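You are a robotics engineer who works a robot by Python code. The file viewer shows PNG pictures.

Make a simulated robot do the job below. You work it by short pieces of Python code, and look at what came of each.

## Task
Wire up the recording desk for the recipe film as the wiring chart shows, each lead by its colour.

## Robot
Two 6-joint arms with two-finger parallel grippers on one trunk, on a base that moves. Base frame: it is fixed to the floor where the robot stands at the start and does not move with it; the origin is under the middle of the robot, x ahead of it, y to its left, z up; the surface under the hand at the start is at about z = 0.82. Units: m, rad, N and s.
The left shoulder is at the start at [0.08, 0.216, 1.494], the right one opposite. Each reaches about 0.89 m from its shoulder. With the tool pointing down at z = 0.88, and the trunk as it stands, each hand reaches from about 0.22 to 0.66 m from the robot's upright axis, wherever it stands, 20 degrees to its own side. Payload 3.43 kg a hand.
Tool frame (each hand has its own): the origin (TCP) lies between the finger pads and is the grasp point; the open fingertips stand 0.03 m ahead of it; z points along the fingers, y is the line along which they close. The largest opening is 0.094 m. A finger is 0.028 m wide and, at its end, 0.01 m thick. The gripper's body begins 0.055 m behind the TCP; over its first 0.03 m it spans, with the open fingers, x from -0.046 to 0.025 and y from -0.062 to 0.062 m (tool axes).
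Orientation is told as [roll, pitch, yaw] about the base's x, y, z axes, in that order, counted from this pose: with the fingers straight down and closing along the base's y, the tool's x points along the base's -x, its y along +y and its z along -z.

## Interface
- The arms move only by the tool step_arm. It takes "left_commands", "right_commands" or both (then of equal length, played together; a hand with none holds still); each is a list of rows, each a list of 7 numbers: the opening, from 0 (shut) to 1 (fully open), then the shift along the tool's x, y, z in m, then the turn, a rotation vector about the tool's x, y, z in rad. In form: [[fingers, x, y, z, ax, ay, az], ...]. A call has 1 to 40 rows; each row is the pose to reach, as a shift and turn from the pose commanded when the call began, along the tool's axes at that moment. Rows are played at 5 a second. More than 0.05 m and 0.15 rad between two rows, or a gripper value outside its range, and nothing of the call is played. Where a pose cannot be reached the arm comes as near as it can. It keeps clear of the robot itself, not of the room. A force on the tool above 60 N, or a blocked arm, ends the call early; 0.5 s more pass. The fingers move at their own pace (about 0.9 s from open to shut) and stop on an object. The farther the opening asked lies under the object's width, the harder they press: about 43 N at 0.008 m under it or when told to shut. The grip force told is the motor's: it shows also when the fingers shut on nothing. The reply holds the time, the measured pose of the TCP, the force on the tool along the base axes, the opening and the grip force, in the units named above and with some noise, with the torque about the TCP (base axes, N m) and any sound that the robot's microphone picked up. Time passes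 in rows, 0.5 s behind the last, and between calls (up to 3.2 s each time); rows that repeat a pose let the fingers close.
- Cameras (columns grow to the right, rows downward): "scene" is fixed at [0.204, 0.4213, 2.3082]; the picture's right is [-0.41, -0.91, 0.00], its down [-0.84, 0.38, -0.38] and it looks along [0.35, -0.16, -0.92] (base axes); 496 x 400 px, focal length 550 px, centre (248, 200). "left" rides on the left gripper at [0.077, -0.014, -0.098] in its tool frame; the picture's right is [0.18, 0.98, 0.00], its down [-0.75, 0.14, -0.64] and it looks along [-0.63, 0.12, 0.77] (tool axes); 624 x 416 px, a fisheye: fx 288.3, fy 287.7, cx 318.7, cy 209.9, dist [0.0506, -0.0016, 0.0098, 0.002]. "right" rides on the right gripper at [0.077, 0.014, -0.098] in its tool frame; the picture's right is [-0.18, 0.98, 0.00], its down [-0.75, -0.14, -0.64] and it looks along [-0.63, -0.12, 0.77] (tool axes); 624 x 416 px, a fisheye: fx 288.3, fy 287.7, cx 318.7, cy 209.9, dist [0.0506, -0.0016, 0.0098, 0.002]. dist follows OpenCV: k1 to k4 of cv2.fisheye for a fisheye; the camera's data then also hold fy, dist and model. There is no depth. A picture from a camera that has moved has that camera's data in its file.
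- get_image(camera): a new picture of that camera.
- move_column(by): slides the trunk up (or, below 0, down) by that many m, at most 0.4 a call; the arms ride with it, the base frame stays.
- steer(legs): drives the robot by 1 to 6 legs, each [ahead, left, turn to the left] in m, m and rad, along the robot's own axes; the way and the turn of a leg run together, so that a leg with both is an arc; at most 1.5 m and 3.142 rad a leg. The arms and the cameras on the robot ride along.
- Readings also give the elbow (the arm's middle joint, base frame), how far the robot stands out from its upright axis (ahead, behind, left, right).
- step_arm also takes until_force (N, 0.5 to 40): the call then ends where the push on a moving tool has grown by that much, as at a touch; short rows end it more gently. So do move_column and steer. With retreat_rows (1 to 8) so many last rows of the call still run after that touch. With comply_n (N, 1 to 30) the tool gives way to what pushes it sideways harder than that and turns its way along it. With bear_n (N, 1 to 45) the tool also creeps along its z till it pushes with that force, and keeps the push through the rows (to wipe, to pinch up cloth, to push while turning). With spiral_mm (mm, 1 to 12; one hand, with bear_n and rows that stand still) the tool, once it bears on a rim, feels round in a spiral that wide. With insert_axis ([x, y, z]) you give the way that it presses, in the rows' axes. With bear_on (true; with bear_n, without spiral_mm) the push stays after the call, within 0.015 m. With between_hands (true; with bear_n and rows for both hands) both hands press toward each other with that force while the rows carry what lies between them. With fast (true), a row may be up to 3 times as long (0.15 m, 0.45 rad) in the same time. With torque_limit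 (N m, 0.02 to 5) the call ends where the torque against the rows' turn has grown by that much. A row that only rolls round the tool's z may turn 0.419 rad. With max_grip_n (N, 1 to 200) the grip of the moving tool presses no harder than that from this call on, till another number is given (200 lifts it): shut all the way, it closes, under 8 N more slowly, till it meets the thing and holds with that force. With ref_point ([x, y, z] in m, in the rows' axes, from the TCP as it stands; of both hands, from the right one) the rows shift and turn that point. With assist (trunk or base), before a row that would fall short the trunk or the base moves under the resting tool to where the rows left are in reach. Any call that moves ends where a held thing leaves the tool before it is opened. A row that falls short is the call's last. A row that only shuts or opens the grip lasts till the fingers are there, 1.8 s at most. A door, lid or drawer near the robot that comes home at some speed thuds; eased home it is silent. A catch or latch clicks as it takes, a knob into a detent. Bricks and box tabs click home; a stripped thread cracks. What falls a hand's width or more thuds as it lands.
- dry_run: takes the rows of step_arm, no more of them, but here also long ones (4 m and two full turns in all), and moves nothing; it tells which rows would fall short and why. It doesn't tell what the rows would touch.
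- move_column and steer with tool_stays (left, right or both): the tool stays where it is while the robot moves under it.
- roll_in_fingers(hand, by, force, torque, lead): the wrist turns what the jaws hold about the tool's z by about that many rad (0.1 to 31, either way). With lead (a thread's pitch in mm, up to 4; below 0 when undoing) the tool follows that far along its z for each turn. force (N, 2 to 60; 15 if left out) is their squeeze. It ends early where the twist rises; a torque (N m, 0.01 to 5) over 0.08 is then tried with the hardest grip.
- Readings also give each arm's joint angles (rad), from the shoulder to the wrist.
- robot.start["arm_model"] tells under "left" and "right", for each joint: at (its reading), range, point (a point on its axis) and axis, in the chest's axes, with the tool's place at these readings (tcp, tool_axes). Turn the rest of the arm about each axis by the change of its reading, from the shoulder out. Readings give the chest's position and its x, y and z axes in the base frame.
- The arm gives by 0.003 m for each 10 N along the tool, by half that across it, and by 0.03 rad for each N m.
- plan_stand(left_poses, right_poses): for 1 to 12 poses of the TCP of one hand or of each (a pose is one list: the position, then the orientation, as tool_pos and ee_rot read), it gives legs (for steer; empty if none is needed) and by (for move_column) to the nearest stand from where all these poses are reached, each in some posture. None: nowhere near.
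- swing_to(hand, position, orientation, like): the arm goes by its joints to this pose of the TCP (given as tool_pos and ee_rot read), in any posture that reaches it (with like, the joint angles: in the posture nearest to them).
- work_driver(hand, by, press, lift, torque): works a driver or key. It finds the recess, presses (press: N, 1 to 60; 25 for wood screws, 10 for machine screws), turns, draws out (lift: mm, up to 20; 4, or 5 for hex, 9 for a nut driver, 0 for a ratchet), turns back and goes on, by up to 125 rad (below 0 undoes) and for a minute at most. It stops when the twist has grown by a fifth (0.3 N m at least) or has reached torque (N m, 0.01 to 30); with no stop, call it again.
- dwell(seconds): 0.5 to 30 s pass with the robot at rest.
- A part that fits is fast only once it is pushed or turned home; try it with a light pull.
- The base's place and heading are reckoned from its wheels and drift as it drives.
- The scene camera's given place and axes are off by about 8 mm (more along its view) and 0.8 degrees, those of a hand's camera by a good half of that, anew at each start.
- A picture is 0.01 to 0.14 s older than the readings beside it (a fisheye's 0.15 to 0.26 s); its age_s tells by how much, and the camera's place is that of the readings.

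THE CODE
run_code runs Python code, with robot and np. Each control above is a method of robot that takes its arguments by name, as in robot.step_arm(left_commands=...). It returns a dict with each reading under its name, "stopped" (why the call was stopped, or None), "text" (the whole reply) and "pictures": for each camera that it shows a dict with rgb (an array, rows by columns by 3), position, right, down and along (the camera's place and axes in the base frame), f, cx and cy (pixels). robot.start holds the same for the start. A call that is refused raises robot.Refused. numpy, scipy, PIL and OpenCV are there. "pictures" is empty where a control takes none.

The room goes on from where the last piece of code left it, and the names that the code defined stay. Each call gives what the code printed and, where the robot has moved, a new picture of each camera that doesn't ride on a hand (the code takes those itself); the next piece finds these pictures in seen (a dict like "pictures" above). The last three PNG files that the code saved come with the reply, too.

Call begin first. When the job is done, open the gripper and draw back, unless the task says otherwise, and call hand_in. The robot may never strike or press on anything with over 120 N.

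Request:
begin()

```text
The code runs in /workdir/runs/start0.
time: 0.0
left_tool_pos: [0.5626, 0.2926, 1.073]
left_ee_rot: [0.0, 0.001, 0.001]
left_ft_force: [0.0, -0.1, 0.4]
left_moment: [-0.01, -0.02, 0.0]
left_width: 0.094
left_gripper_force: 0.1
left_joint angles: [0.159, 0.428, 0.0, 1.569, 0.0, -1.997, -0.159]
left_elbow: [0.261, 0.2448, 1.1766]
right_tool_pos: [0.5415, -0.1268, 0.9997]
right_ee_rot: [-0.001, 0.001, 0.0]
right_ft_force: [-0.1, -0.2, 0.1]
right_moment: [0.02, 0.02, 0.03]
right_width: 0.0941
right_gripper_force: 0.0
right_joint angles: [-0.19, 0.33, 0.0, 1.487, 0.0, -1.817, 0.19]
right_elbow: [0.2287, -0.1885, 1.165]
trunk travel left (down, up): [-0.826, 0.014]
robot x, y, heading: [0.0043, 0.0013, 0.002]
stands out: [0.609, 0.332, 0.355, 0.304]
chest position: [0.0004, 0.0004, 1.4945]
chest axes: [[1.0, 0.0, -0.0003], [0.0, 1.0, 0.0], [0.0003, 0.0, 1.0]]
at 0 s; pictures: scene
```

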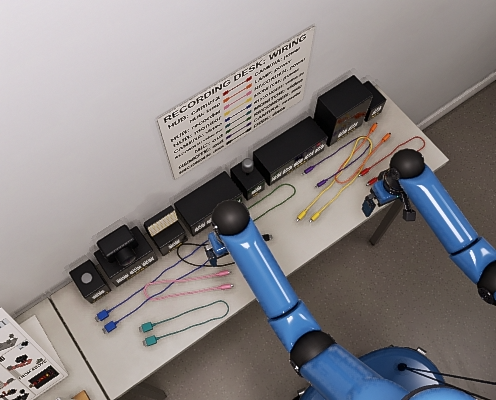

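```python
from PIL import Image
import cv2, json
print(robot.start.keys())
print(robot.start['text'])
print(json.dumps(robot.start['arm_model'],default=str)[:3000])
def save(p,name,s=1):
    im=Image.fromarray(np.asarray(p['rgb']).astype(np.uint8))
    if s!=1: im=im.resize((int(im.width*s),int(im.height*s)),Image.LANCZOS)
    im.save(name)
P={}
for c in ['scene','left','right']:
    r=robot.get_image(camera=c)
    p=r['pictures'][c]; P[c]=p
    print(c,{k:v for k,v in p.items() if k!='rgb'})
    save(p,c+'.png',2.5 if c=='scene' else 2)
```

```text
dict_keys(['stopped', 'text', 'time', 'left_tool_pos', 'left_ee_rot', 'left_ft_force', 'left_moment', 'left_width', 'left_gripper_force', 'left_joint angles', 'left_elbow', 'right_tool_pos', 'right_ee_rot', 'right_ft_force', 'right_moment', 'right_width', 'right_gripper_force', 'right_joint angles', 'right_elbow', 'trunk travel left (down, up)', 'robot x, y, heading', 'stands out', 'chest position', 'chest axes', 'pictures', 'arm_model'])
time: 0.0
left_tool_pos: [0.5626, 0.2926, 1.073]
left_ee_rot: [0.0, 0.001, 0.001]
left_ft_force: [0.0, -0.1, 0.4]
left_moment: [-0.01, -0.02, 0.0]
left_width: 0.094
left_gripper_force: 0.1
left_joint angles: [0.159, 0.428, 0.0, 1.569, 0.0, -1.997, -0.159]
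left_elbow: [0.261, 0.2448, 1.1766]
right_tool_pos: [0.5415, -0.1268, 0.9997]
right_ee_rot: [-0.001, 0.001, 0.0]
right_ft_force: [-0.1, -0.2, 0.1]
right_moment: [0.02, 0.02, 0.03]
right_width: 0.0941
right_gripper_force: 0.0
right_joint angles: [-0.19, 0.33, 0.0, 1.487, 0.0, -1.817, 0.19]
right_elbow: [0.2287, -0.1885, 1.165]
trunk travel left (down, up): [-0.826, 0.014]
robot x, y, heading: [0.0043, 0.0013, 0.002]
stands out: [0.609, 0.332, 0.355, 0.304]
chest position: [0.0004, 0.0004, 1.4945]
chest axes: [[1.0, 0.0, -0.0003], [0.0, 1.0, 0.0], [0.0003, 0.0, 1.0]]
{"left": {"at": [0.15795, 0.4283, 0.0, 1.56853, 0.0, -1.99683, -0.15795], "range": [[-1.8675, 1.8675], [-1.15192, 2.16421], [0.0, 0.0], [0.03491, 2.56563], [-2.86234, 2.86234], [-2.00713, 2.00713], [-3.00197, 3.00197]], "point": [[0.0796, 0.2156, 0.1021], [0.0796, 0.2156, 0.0002], [0.1242, 0.2227, -0.0987], [0.2616, 0.2446, -0.314], [0.3681, 0.2615, -0.3057], [0.5622, 0.2925, -0.2164], [0.5623, 0.2925, -0.2864]], "axis": [[-0.0003, 0.0, 1.0], [0.1573, -0.9875, 0.0], [0.0, 0.0, 0.0], [0.1573, -0.9875, 0.0], [-0.8992, -0.1433, -0.4135], [0.1574, -0.9875, 0.0], [-0.0003, -0.0001, 1.0]], "slides": [false, false, false, false, false, false, false], "tcp": [0.5623, 0.2925, -0.4214], "tool_axes": [[-1.0, 0.0, -0.0003], [0.0, 1.0, 0.0001], [0.0003, 0.0001, -1.0]]}, "right": {"at": [-0.19024, 0.33057, 0.0, 1.48632, 0.0, -1.81689, 0.19042], "range": [[-1.8675, 1.8675], [-1.15192, 2.16421], [0.0, 0.0], [0.03491, 2.56563], [-2.86234, 2.86234], [-2.00713, 2.00713], [-3.00197, 3.00197]], "point": [[0.0796, -0.2157, 0.1021], [0.0796, -0.2157, 0.0002], [0.1143, -0.209, -0.1026], [0.2296, -0.1868, -0.3305], [0.3352, -0.1665, -0.3416], [0.5409, -0.1269, -0.289], [0.5409, -0.1269, -0.359]], "axis": [[0.0003, 0.0, -1.0], [0.1891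, -0.982, 0.0], [0.0, 0.0, 0.0], [0.1891, -0.982, 0.0], [0.9523, 0.1834, 0.2439], [0.1891, -0.982, 0.0], [0.0003, 0.0, -1.0]], "slides": [false, false, false, false, false, false, false], "tcp": [0.5409, -0.1269, -0.494], "tool_axes": [[-1.0, 0.0001, -0.0003], [0.0001, 1.0, 0.0], [0.0003, 0.0, -1.0]]}}
scene {'position': array([0.204 , 0.4213, 2.3082]), 'right': array([-0.412 , -0.9112,  0.    ]), 'down': array([-0.8415,  0.3805, -0.3835]), 'along': array([ 0.3495, -0.158 , -0.9235]), 'f': 549.5, 'cx': 248.0, 'cy': 200.0, 'age_s': 0.055}
left {'position': array([0.4856, 0.2769, 1.172 ]), 'right': array([-0.1834,  0.983 , -0.    ]), 'down': array([0.752 , 0.1403, 0.6441]), 'along': array([ 0.6331,  0.1181, -0.765 ]), 'f': 288.3, 'cx': 318.7, 'cy': 209.9, 'fy': 287.7, 'dist': array([ 0.0506, -0.0016,  0.0098,  0.002 ]), 'model': 'fisheye', 'age_s': 0.218}
right {'position': array([ 0.4641, -0.1118,  1.0985]), 'right': array([0.1837, 0.983 , 0.0014]), 'down': array([ 0.7536, -0.1418,  0.642 ]), 'along': array([ 0.6312, -0.1169, -0.7668]), 'f': 288.3, 'cx': 318.7, 'cy': 209.9, 'fy': 287.7, 'dist': array([ 0.0506, -0.0016,  0.0098,  0.002 ]), 'model': 'fisheye', 'age_s': 0.237}
at 0 s; pictures: scene.png, left.png, right.png
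```

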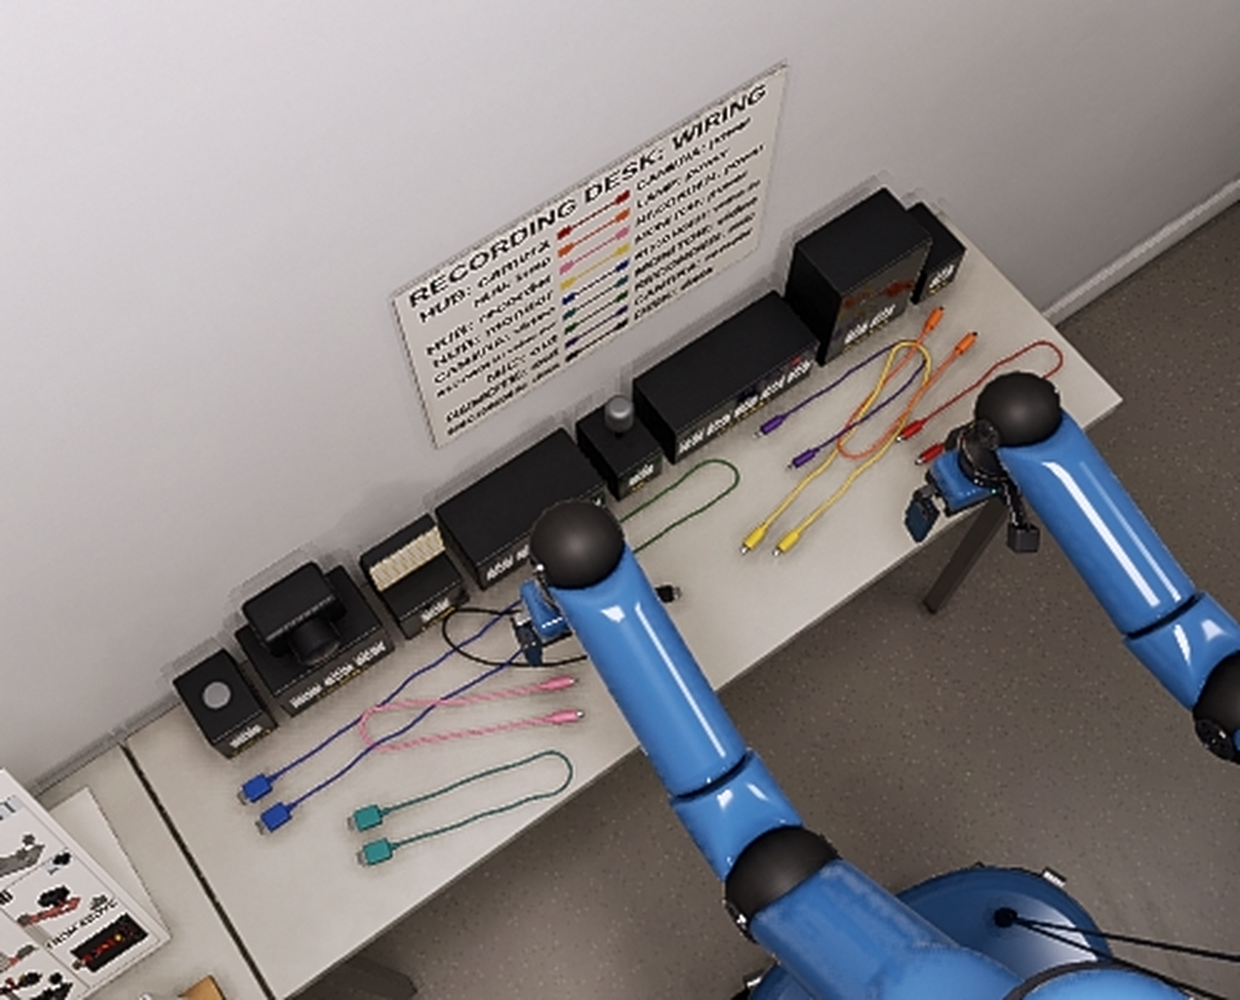

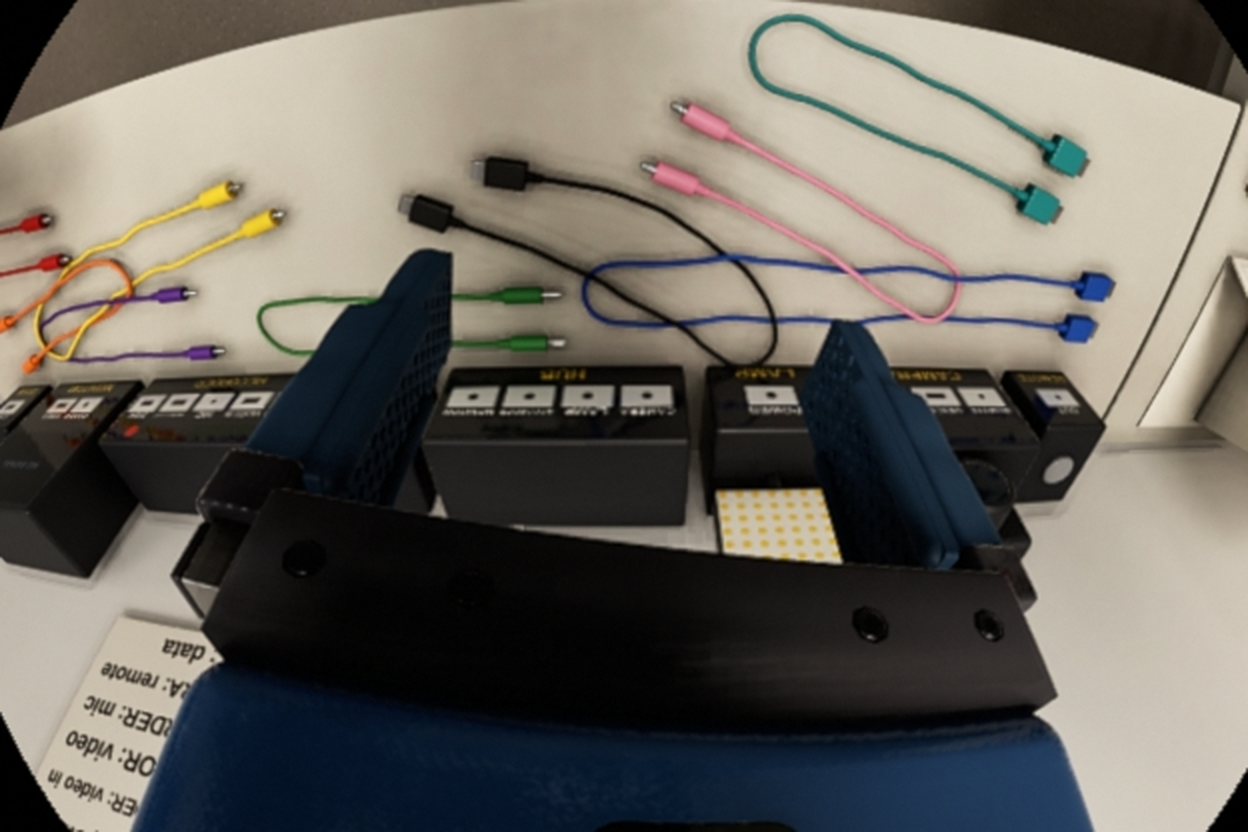

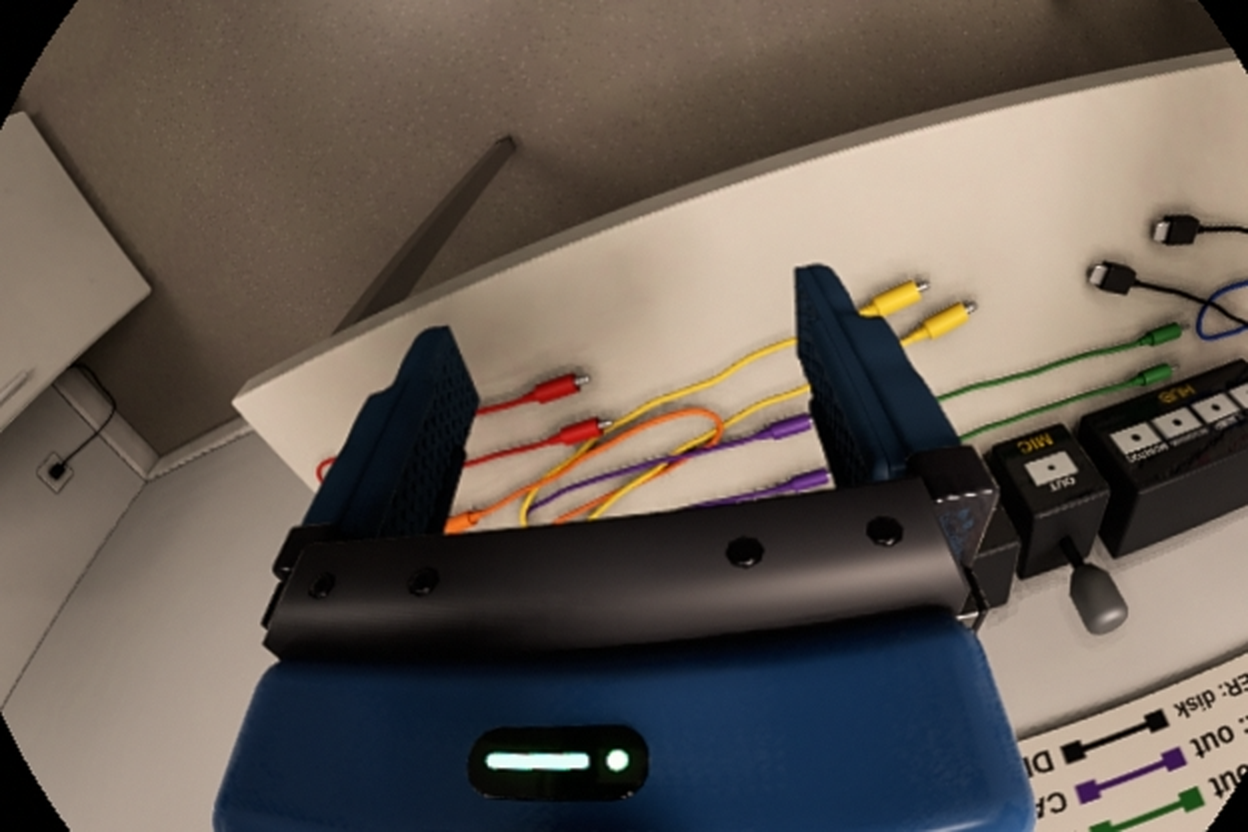

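```python
import time
from scipy.spatial.transform import Rotation as Rot
np.set_printoptions(precision=4,suppress=True,linewidth=160)
R0=np.diag([-1.,1,-1])
def rpy2R(e): return Rot.from_euler('xyz',e).as_matrix()@R0
def R2rpy(R): return Rot.from_matrix(R@R0.T).as_euler('xyz')
def ray(p,uv):
    uv=np.atleast_2d(np.array(uv,float))
    if p.get('model')=='fisheye':
        x=(uv[:,0]-p['cx'])/p['f']; y=(uv[:,1]-p['cy'])/p['fy']
        td=np.hypot(x,y); t=td.copy(); k=p['dist']
        for _ in range(12):
            f=t*(1+k[0]*t**2+k[1]*t**4+k[2]*t**6+k[3]*t**8)-td
            df=1+3*k[0]*t**2+5*k[1]*t**4+7*k[2]*t**6+9*k[3]*t**8
            t=t-f/df
        s=np.sin(t)/np.maximum(td,1e-9)
        d=np.stack([x*s,y*s,np.cos(t)],1)
    else:
        d=np.stack([(uv[:,0]-p['cx'])/p['f'],(uv[:,1]-p['cy'])/p['f'],np.ones(len(uv))],1)
        d/=np.linalg.norm(d,axis=1)[:,None]
    M=np.stack([p['right'],p['down'],p['along']],1)
    return d@M.T
def proj(p,X):
    X=np.atleast_2d(np.array(X,float))
    M=np.stack([p['right'],p['down'],p['along']],1)
    c=(X-p['position'])@M
    if p.get('model')=='fisheye':
        r=np.hypot(c[:,0],c[:,1]); t=np.arctan2(r,c[:,2]); k=p['dist']
        td=t*(1+k[0]*t**2+k[1]*t**4+k[2]*t**6+k[3]*t**8)
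        s=td/np.maximum(r,1e-12)
        return np.stack([p['cx']+p['f']*c[:,0]*s,p['cy']+p['fy']*c[:,1]*s],1)
    return np.stack([p['cx']+p['f']*c[:,0]/c[:,2],p['cy']+p['f']*c[:,1]/c[:,2]],1)
def onz(p,uv,z):
    d=ray(p,uv); t=(z-p['position'][2])/d[:,2]
    return p['position']+d*t[:,None]
s=P['scene']
for n,uv in dict(cornerFR=(1122,402),cornerFL=(275,995),backL=(120,740),remoteFL=(235,757),camFL=(290,715),lampFL=(407,640),hubFL=(485,590),micFL=(620,497),recFL=(672,462),monFL=(822,365),diskFR=(955,282),teal=(367,815),yel=(755,538),red=(930,452)).items():
    print(n,onz(s,np.array(uv)/2.5,0.82))
l=P['left']
for n,uv in dict(hubL=(683,367),hubR=(452,367),teal=(1040,203),yel=(262,222)).items():
    print(n,onz(l,np.array(uv)/2,0.82))
def rect(p,origin,ex,ey,w,h,res):
    # resample on a plane: origin + u*ex+v*ey
    u,v=np.meshgrid(np.arange(int(w/res))*res,np.arange(int(h/res))*res)
    X=np.array(origin)+u[...,None]*np.array(ex)+v[...,None]*np.array(ey)
    uv=proj(p,X.reshape(-1,3)).reshape(u.shape+(2,)).astype(np.float32)
    return cv2.remap(np.asarray(p['rgb']).astype(np.uint8),uv[...,0],uv[...,1],cv2.INTER_CUBIC)
Image.fromarray(rect(s,[1.0,0.95,0.82],[0,-1,0],[-1,0,0],1.5,0.7,0.001)).save('top.png')
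```

```text
cornerFR [[ 0.6341 -0.4391  0.82  ]]
cornerFL [[0.4139 0.7128 0.82  ]]
backL [[0.7335 0.7821 0.82  ]]
remoteFL [[0.6639 0.6733 0.82  ]]
camFL [[0.6833 0.6035 0.82  ]]
lampFL [[0.7105 0.4554 0.82  ]]
hubFL [[0.7293 0.353  0.82  ]]
micFL [[0.7707 0.1651 0.82  ]]
recFL [[0.7863 0.0903 0.82  ]]
monFL [[ 0.8283 -0.1321  0.82  ]]
diskFR [[ 0.864  -0.3388  0.82  ]]
teal [[0.546  0.5641 0.82  ]]
yel [[0.6592 0.0437 0.82  ]]
red [[ 0.6716 -0.195   0.82  ]]
hubL [[0.7201 0.3551 0.82  ]]
hubR [[0.751  0.1825 0.82  ]]
teal [[0.5291 0.5725 0.82  ]]
yel [[0.6461 0.0382 0.82  ]]
at 0 s; pictures: top.png
```

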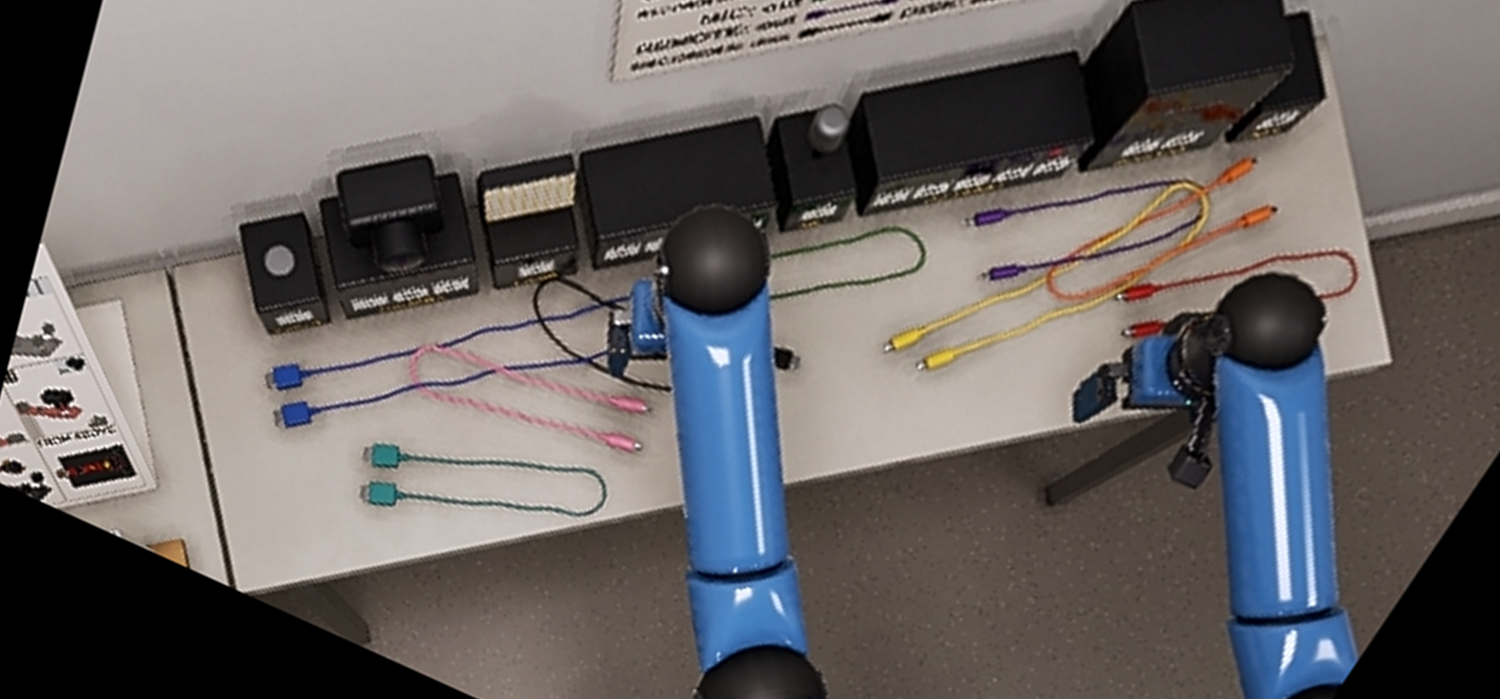

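```python
ST={k:v for k,v in robot.start.items()}
GR={'left':1.0,'right':1.0}
def upd(r):
    for k,v in r.items():
        if k not in('pictures',): ST[k]=v
    return r
def pose(h): return np.array(ST[h+'_tool_pos'],float), rpy2R(ST[h+'_ee_rot'])
def rows_to(h,wps,step=0.03,astep=0.11,g=None,start=None):
    p0,Rs=pose(h) if start is None else start
    rows=[]; pp,Rp=p0,Rs
    gg=GR[h] if g is None else g
    for (p,R) in wps:
        p=np.array(p,float)
        if R is None: R=Rp
        rv=Rot.from_matrix(Rp.T@R).as_rotvec()
        n=max(1,int(np.ceil(np.linalg.norm(p-pp)/step)),int(np.ceil(np.linalg.norm(rv)/astep)))
        for i in range(1,n+1):
            pi=pp+(p-pp)*i/n; Ri=Rp@Rot.from_rotvec(rv*i/n).as_matrix()
            rows.append([gg]+list(Rs.T@(pi-p0))+list(Rot.from_matrix(Rs.T@Ri).as_rotvec()))
        pp,Rp=p,R
    return [[float(x) for x in r] for r in rows]
def brief(h):
    print(h,'t',ST['time'],'pos',np.array(ST[h+'_tool_pos']),'rpy',np.array(ST[h+'_ee_rot']),'F',ST[h+'_ft_force'],'w',ST[h+'_width'],'gf',ST[h+'_gripper_force'],'stop',ST['stopped'])
def goto(h,p,R=None,via=[],step=0.03,astep=0.11,g=None,verbose=True,**kw):
    if g is not None: GR[h]=g
    rows=rows_to(h,list(via)+[(p,R)],step,astep)
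    assert len(rows)<=40,len(rows)
    r=upd(robot.step_arm(**{h+'_commands':rows},**kw))
    if verbose: brief(h)
    return r
def dry(h,p,R,via=[]):
    rows=rows_to(h,list(via)+[(p,R)],0.045,0.14)
    r=robot.dry_run(**{h+'_commands':rows})
    return r['text']
def pic(c):
    r=robot.get_image(camera=c); upd(r); p=r['pictures'][c]
    if c!='scene': p['tcp']=pose(c)
    return p
def show(p,name,s=2,crop=None):
    a=np.asarray(p['rgb']).astype(np.uint8)
    if crop is not None: a=a[crop[1]:crop[3],crop[0]:crop[2]]
    im=Image.fromarray(a).rotate(180)
    im.resize((int(im.width*s),int(im.height*s)),Image.LANCZOS).save(name)
TH=0.187
print(dry('left',[0.60,0.25,1.25],rpy2R([0,-1.3,TH])))
print(dry('left',[0.62,0.25,1.30],rpy2R([0,-1.3,TH])))
```

```text
every row is in reach
every row is in reach
at 0 s; pictures: scene
```

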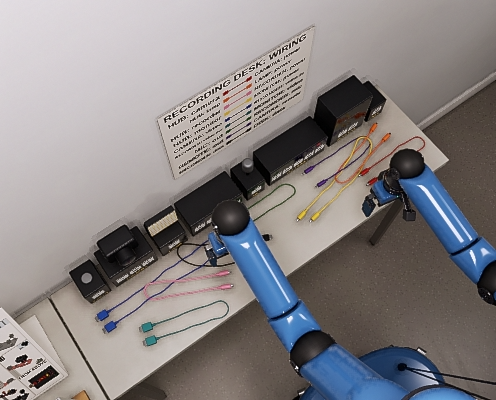

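```python
r=goto('left',[0.66,0.15,1.15],rpy2R([0,-1.3,TH-0.1]))
p=pic('left'); P['chart']=p; show(p,'a.png',2.5)
```

```text
left t 2.9 pos [0.6607 0.1501 1.1489] rpy [ 0.006 -1.302  0.081] F [-0.8, 0.2, -1.1] w 0.094 gf 0.1 stop None
at 3 s; pictures: scene, a.png
```

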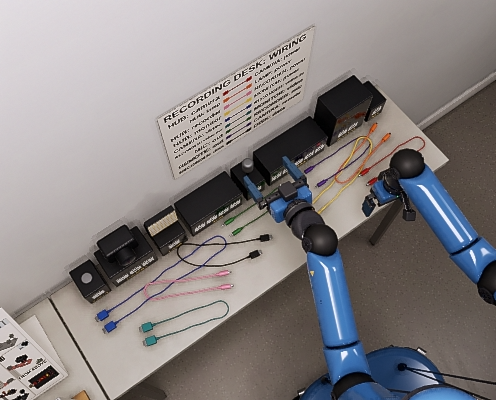

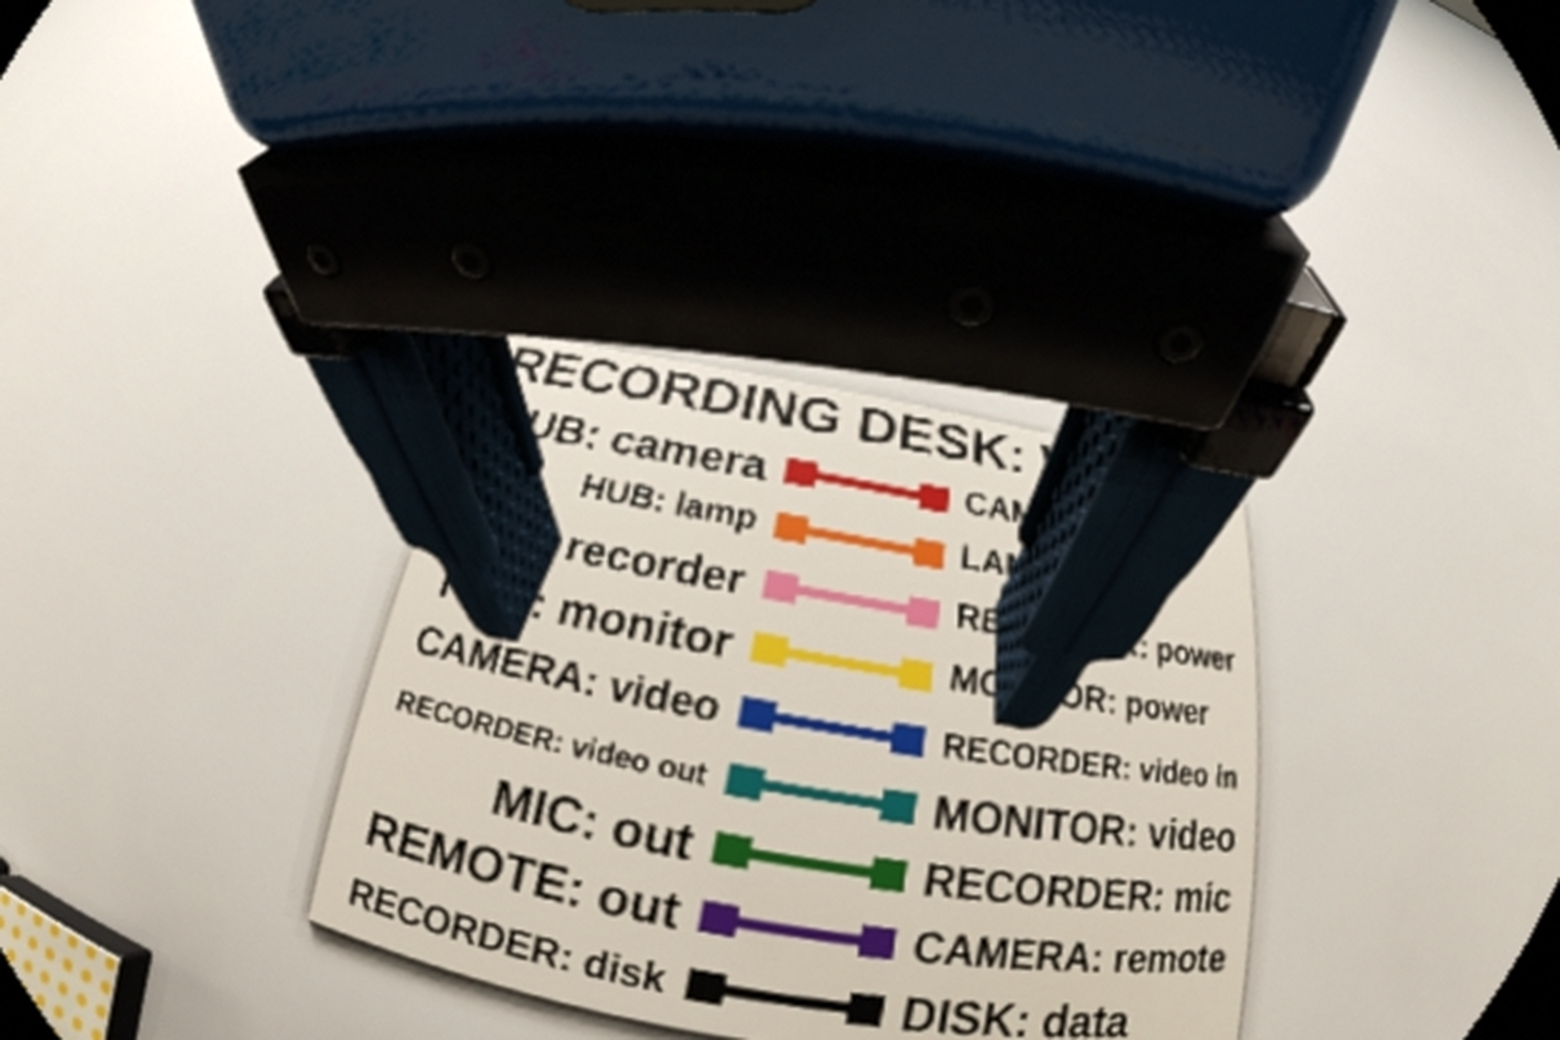

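```python
r=goto('left',[0.66,0.15,1.28],rpy2R([0,-1.3,TH-0.1]))
p=pic('left'); P['chart2']=p; show(p,'a.png',2)
r=goto('left',[0.62,0.15,1.15],rpy2R([0,-0.85,TH-0.1]))
p=pic('left'); P['chart3']=p; show(p,'b.png',2)
```

```text
left t 4.3 pos [0.658  0.1486 1.2814] rpy [ 0.006 -1.3    0.081] F [0.7, -0.9, -0.6] w 0.094 gf 0.1 stop None
left t 5.9 pos [0.622  0.1524 1.1483] rpy [-0.002 -0.851  0.087] F [0.1, -0.1, -0.3] w 0.094 gf 0.0 stop None
at 6 s; pictures: scene, a.png, b.png
```

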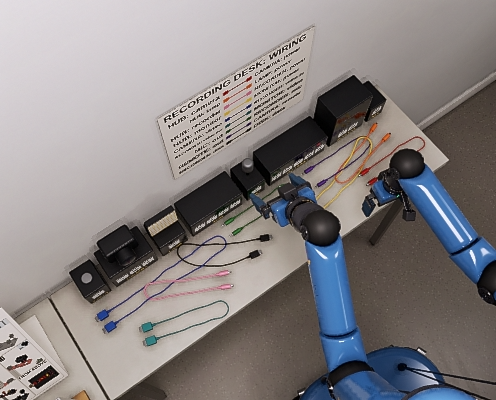

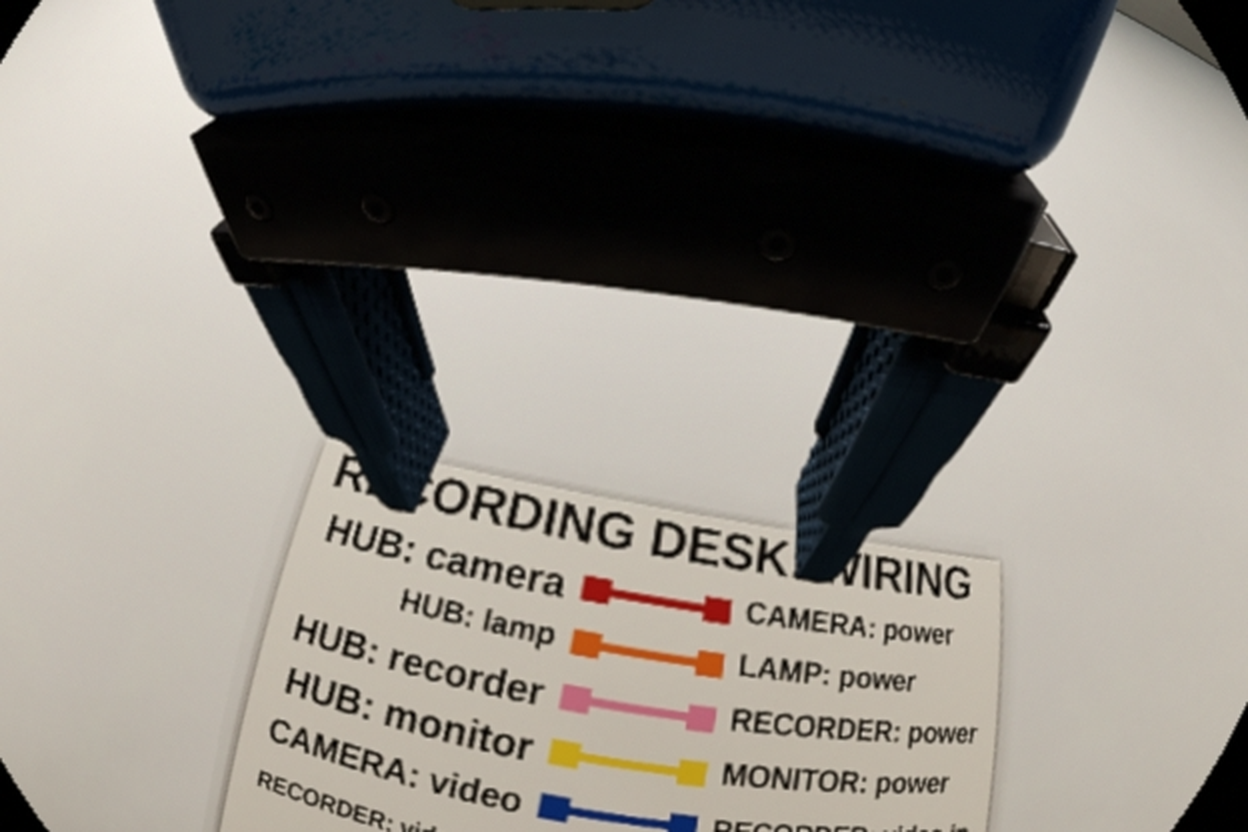

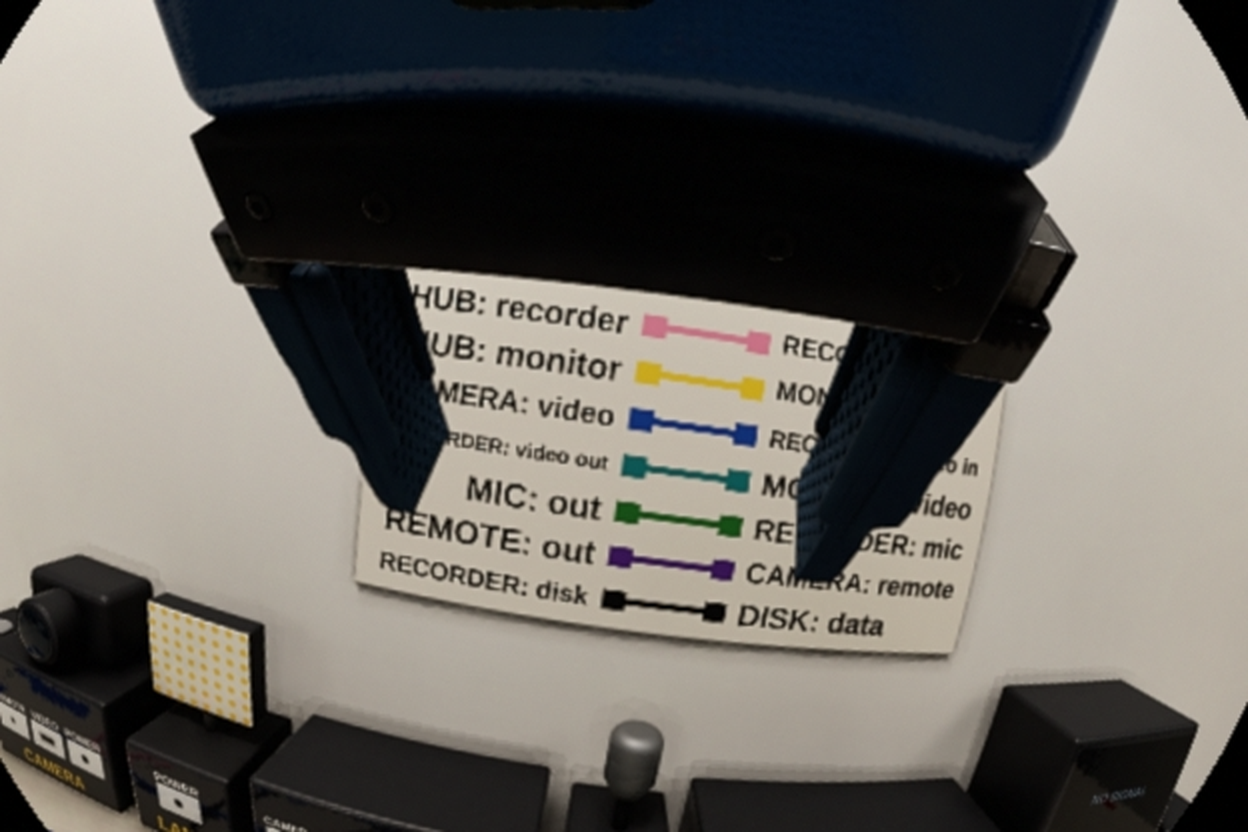

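```python
def Rz(a): return Rot.from_rotvec([0,0,a]).as_matrix()
def Ry(a): return Rot.from_rotvec([0,a,0]).as_matrix()
def Rx(a): return Rot.from_rotvec([a,0,0]).as_matrix()
def W(u,v,z): return Rz(TH)@np.array([u,v,z],float)
def D(p): return (Rz(-TH)@np.array(p,float).T).T
def Rd(pitch=0,yaw=0,roll=0): return Rz(TH+yaw)@Ry(pitch)@Rx(roll)@R0
SV={}
for i,v in enumerate([0.0,0.2,0.45]):
    print(dry('left',W(0.69,v,0.96),Rd(-0.4)))
for i,v in enumerate([-0.08,0.17,0.45]):
    goto('left',W(0.69,v,0.96),Rd(-0.4))
    robot.dwell(seconds=0.5)
    p=pic('left'); SV['L%d'%i]=p; show(p,'abc'[i]+'.png',2.5)
```

```text
every row is in reach
every row is in reach
every row is in reach
left t 8.0 pos [0.6923 0.0496 0.96  ] rpy [-0.004 -0.396  0.189] F [-0.2, 0.6, -0.6] w 0.094 gf 0.0 stop None
left t 10.8 pos [0.6459 0.2931 0.963 ] rpy [ 0.002 -0.402  0.186] F [-1.3, 0.1, 0.0] w 0.094 gf 0.1 stop None
left t 13.8 pos [0.5932 0.5703 0.9586] rpy [ 0.002 -0.402  0.186] F [0.4, -0.3, -0.3] w 0.094 gf 0.1 stop None
at 14 s; pictures: scene, a.png, b.png, c.png
```

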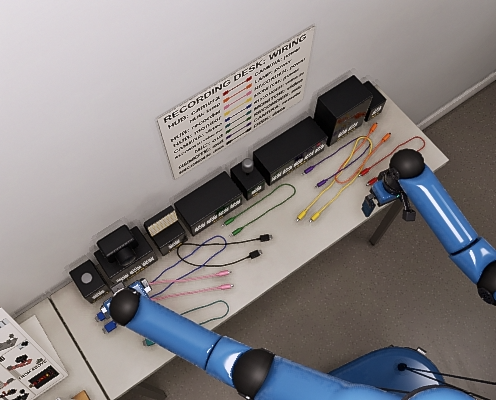

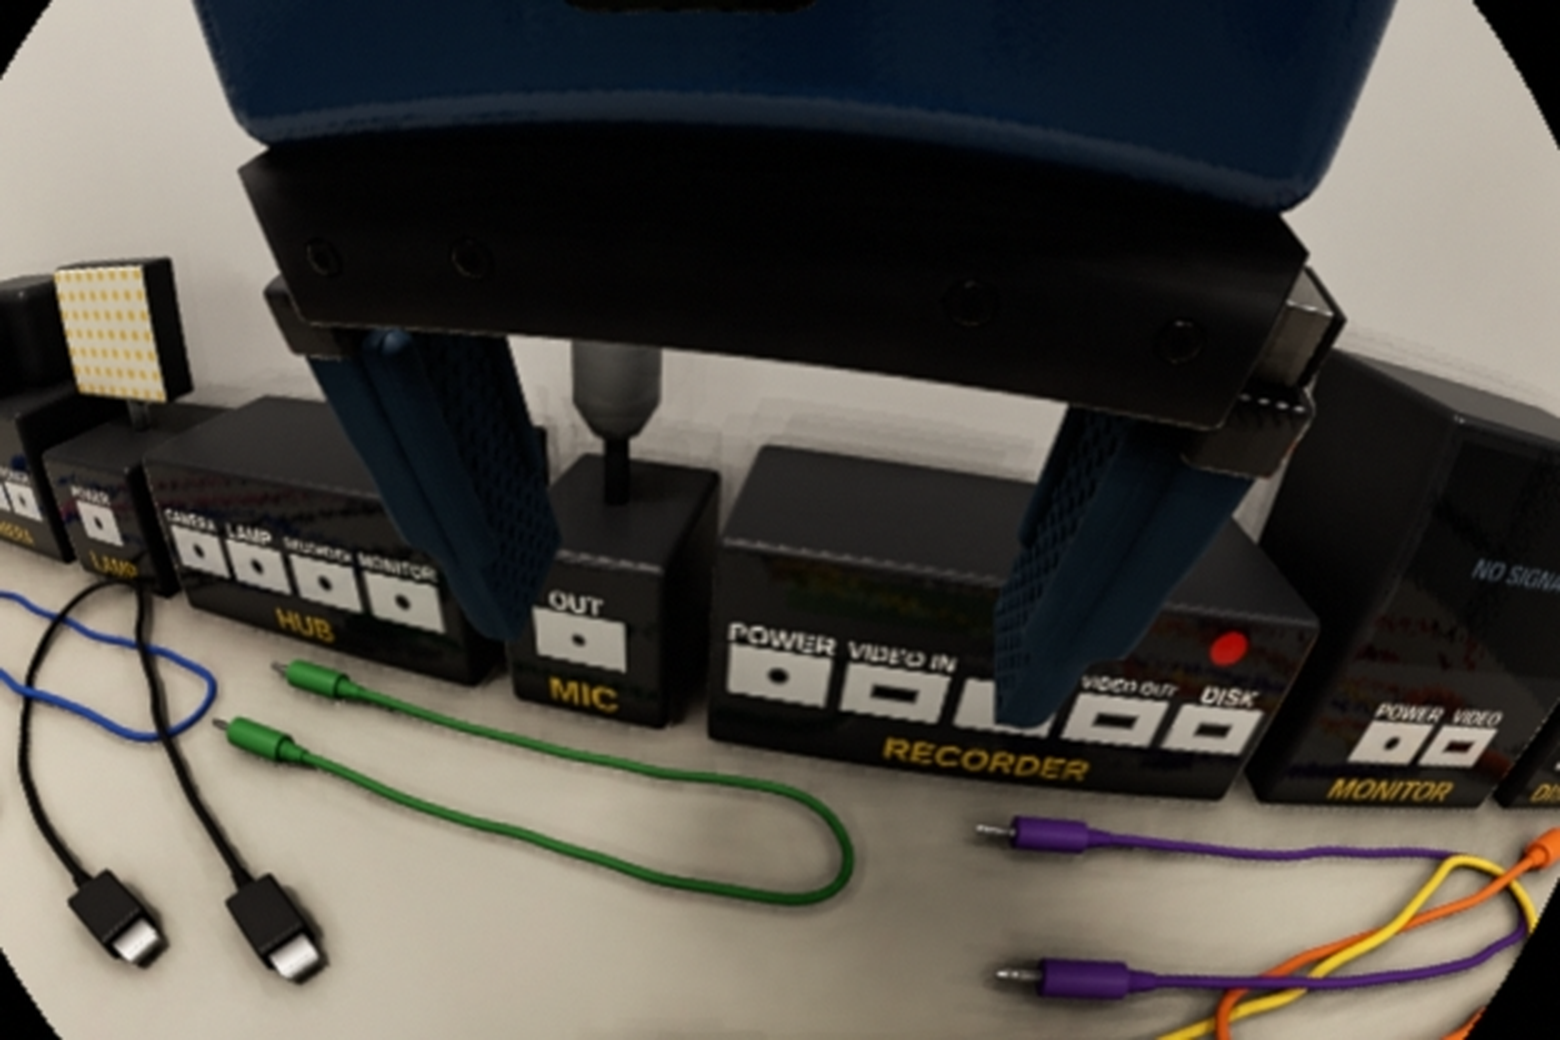

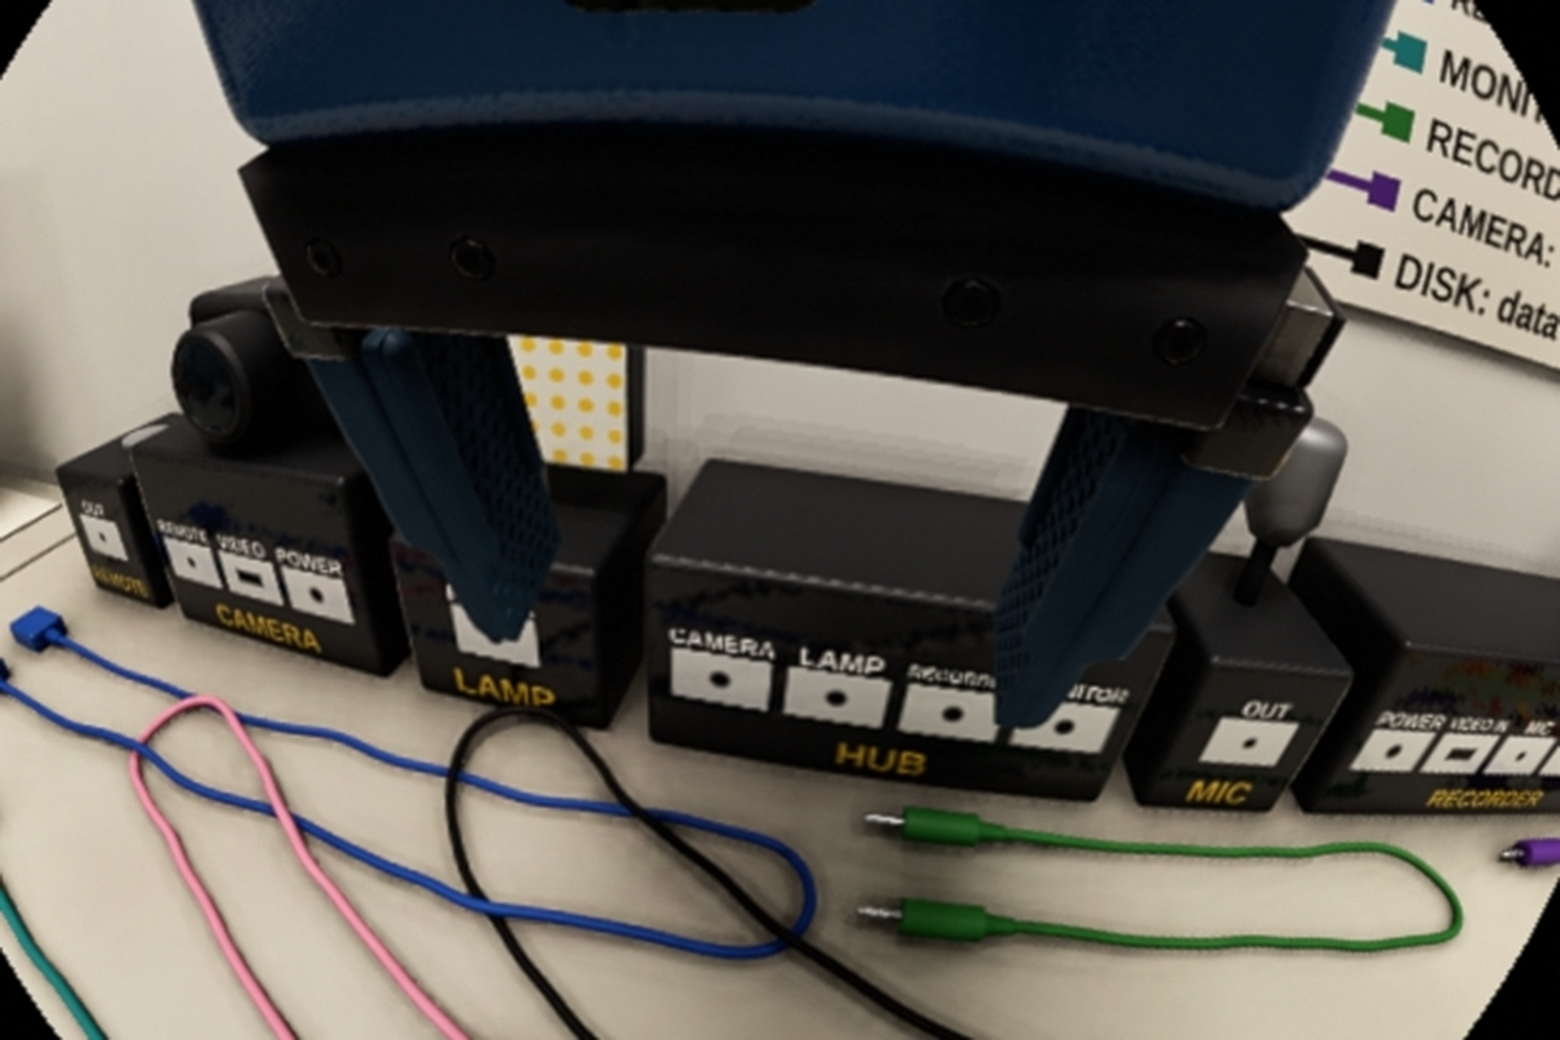

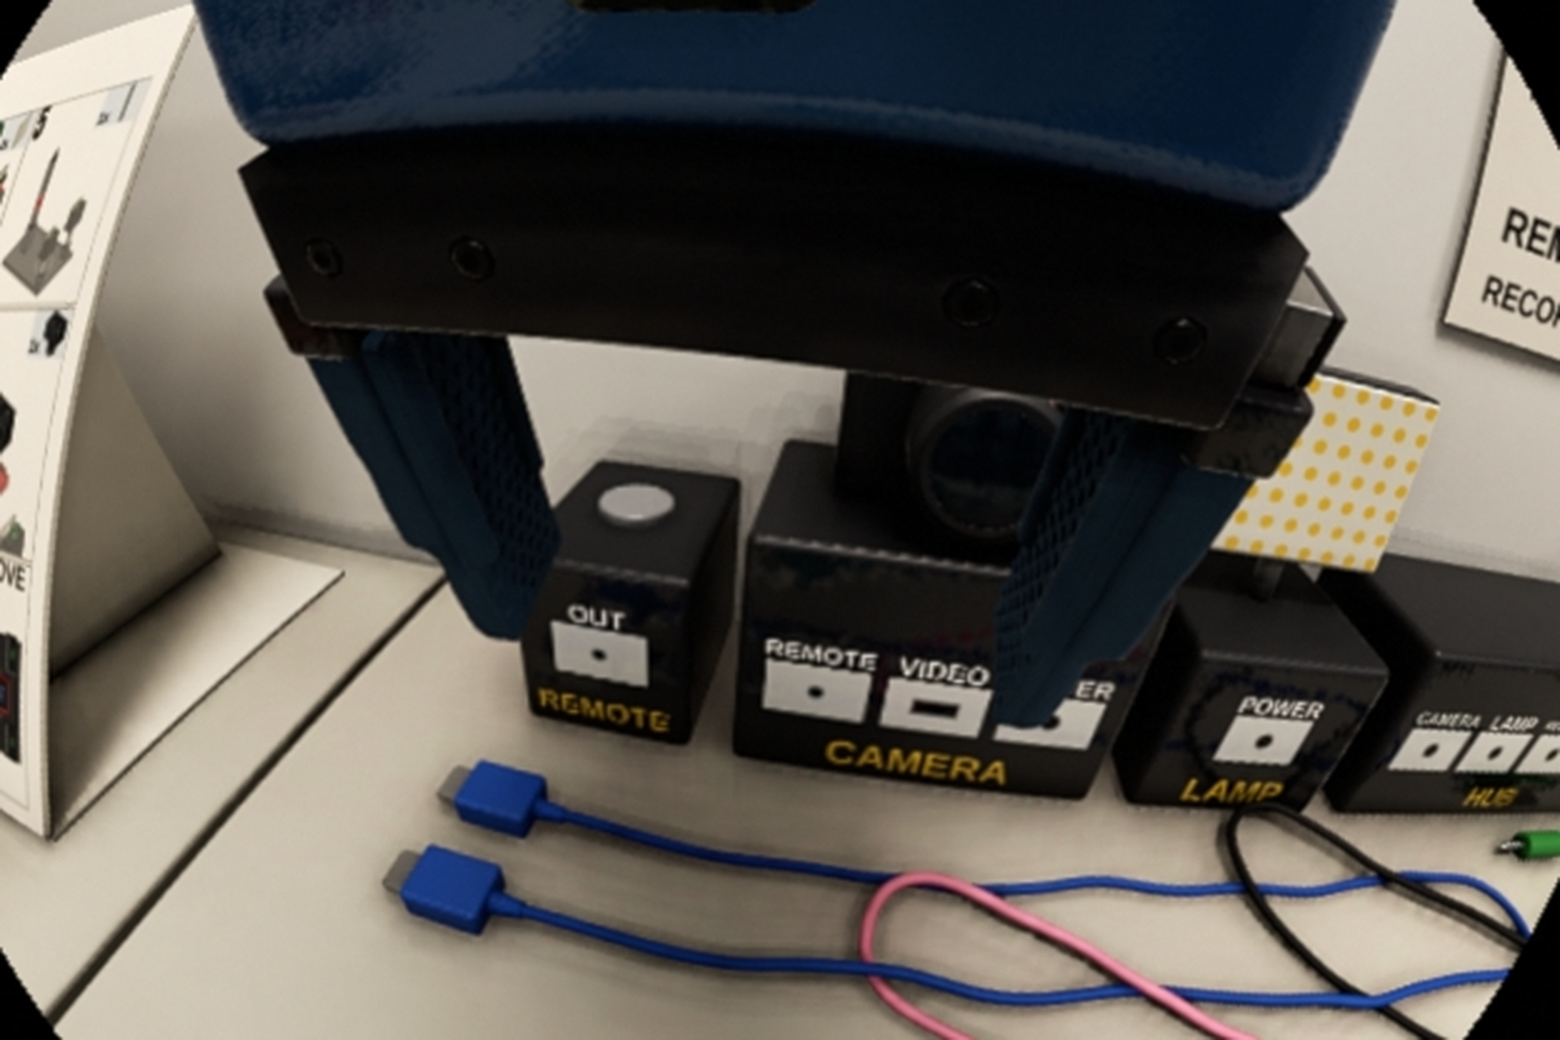

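```python
def unshow(uv,s=2.5,crop=(0,0,624,416)):
    uv=np.atleast_2d(np.array(uv,float))
    return np.stack([crop[2]-uv[:,0]/s-0.5,crop[3]-uv[:,1]/s-0.5],1)
def tri(obs):
    A=np.zeros((3,3));b=np.zeros(3)
    for p,uv in obs:
        d=ray(p,uv)[0]; M=np.eye(3)-np.outer(d,d); A+=M; b+=M@p['position']
    X=np.linalg.solve(A,b)
    return X,[np.round(proj(p,X)[0]-np.array(uv).ravel(),2) for p,uv in obs]
for n,o in dict(hubcam=[('L0',(200,551)),('L1',(720,679)),('L2',(1432,750))],hublamp=[('L0',(257,566)),('L1',(836,697)),('L2',(1497,753))],mic=[('L0',(578,639)),('L1',(1249,743))],recpow=[('L0',(778,676)),('L1',(1394,750))],remote=[('L1',(102,536)),('L2',(599,654))],camrem=[('L1',(192,562)),('L2',(816,692))]).items():
    X,res=tri([(SV[k],unshow(uv)) for k,uv in o]); print(n,D(X),res)
for k in SV: print(k,D(SV[k]['position']))
```

```text
hubcam [0.7651 0.1882 0.8612] [array([ 0.6 , -0.31]), array([-0.74, -0.55]), array([0.39, 0.9 ])]
hublamp [0.7649 0.1484 0.8614] [array([ 0.5, -0.4]), array([-0.55, -0.73]), array([0.3 , 1.06])]
mic [ 0.7668 -0.0066  0.8607] [array([ 0.07, -0.25]), array([-0.09,  0.26])]
recpow [ 0.7673 -0.079   0.8608] [array([-0.04,  0.21]), array([-0.04, -0.17])]
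remote [0.7608 0.5126 0.864 ] [array([ 0.12, -0.43]), array([-0.06,  0.65])]
camrem [0.7619 0.4381 0.8628] [array([ 0.14, -0.49]), array([-0.08,  0.68])]
L0 [ 0.5789 -0.0943  1.0215]
L1 [0.5789 0.1537 1.0241]
L2 [0.58   0.436  1.0194]
at 14 s; pictures: none, as the robot has not moved
```

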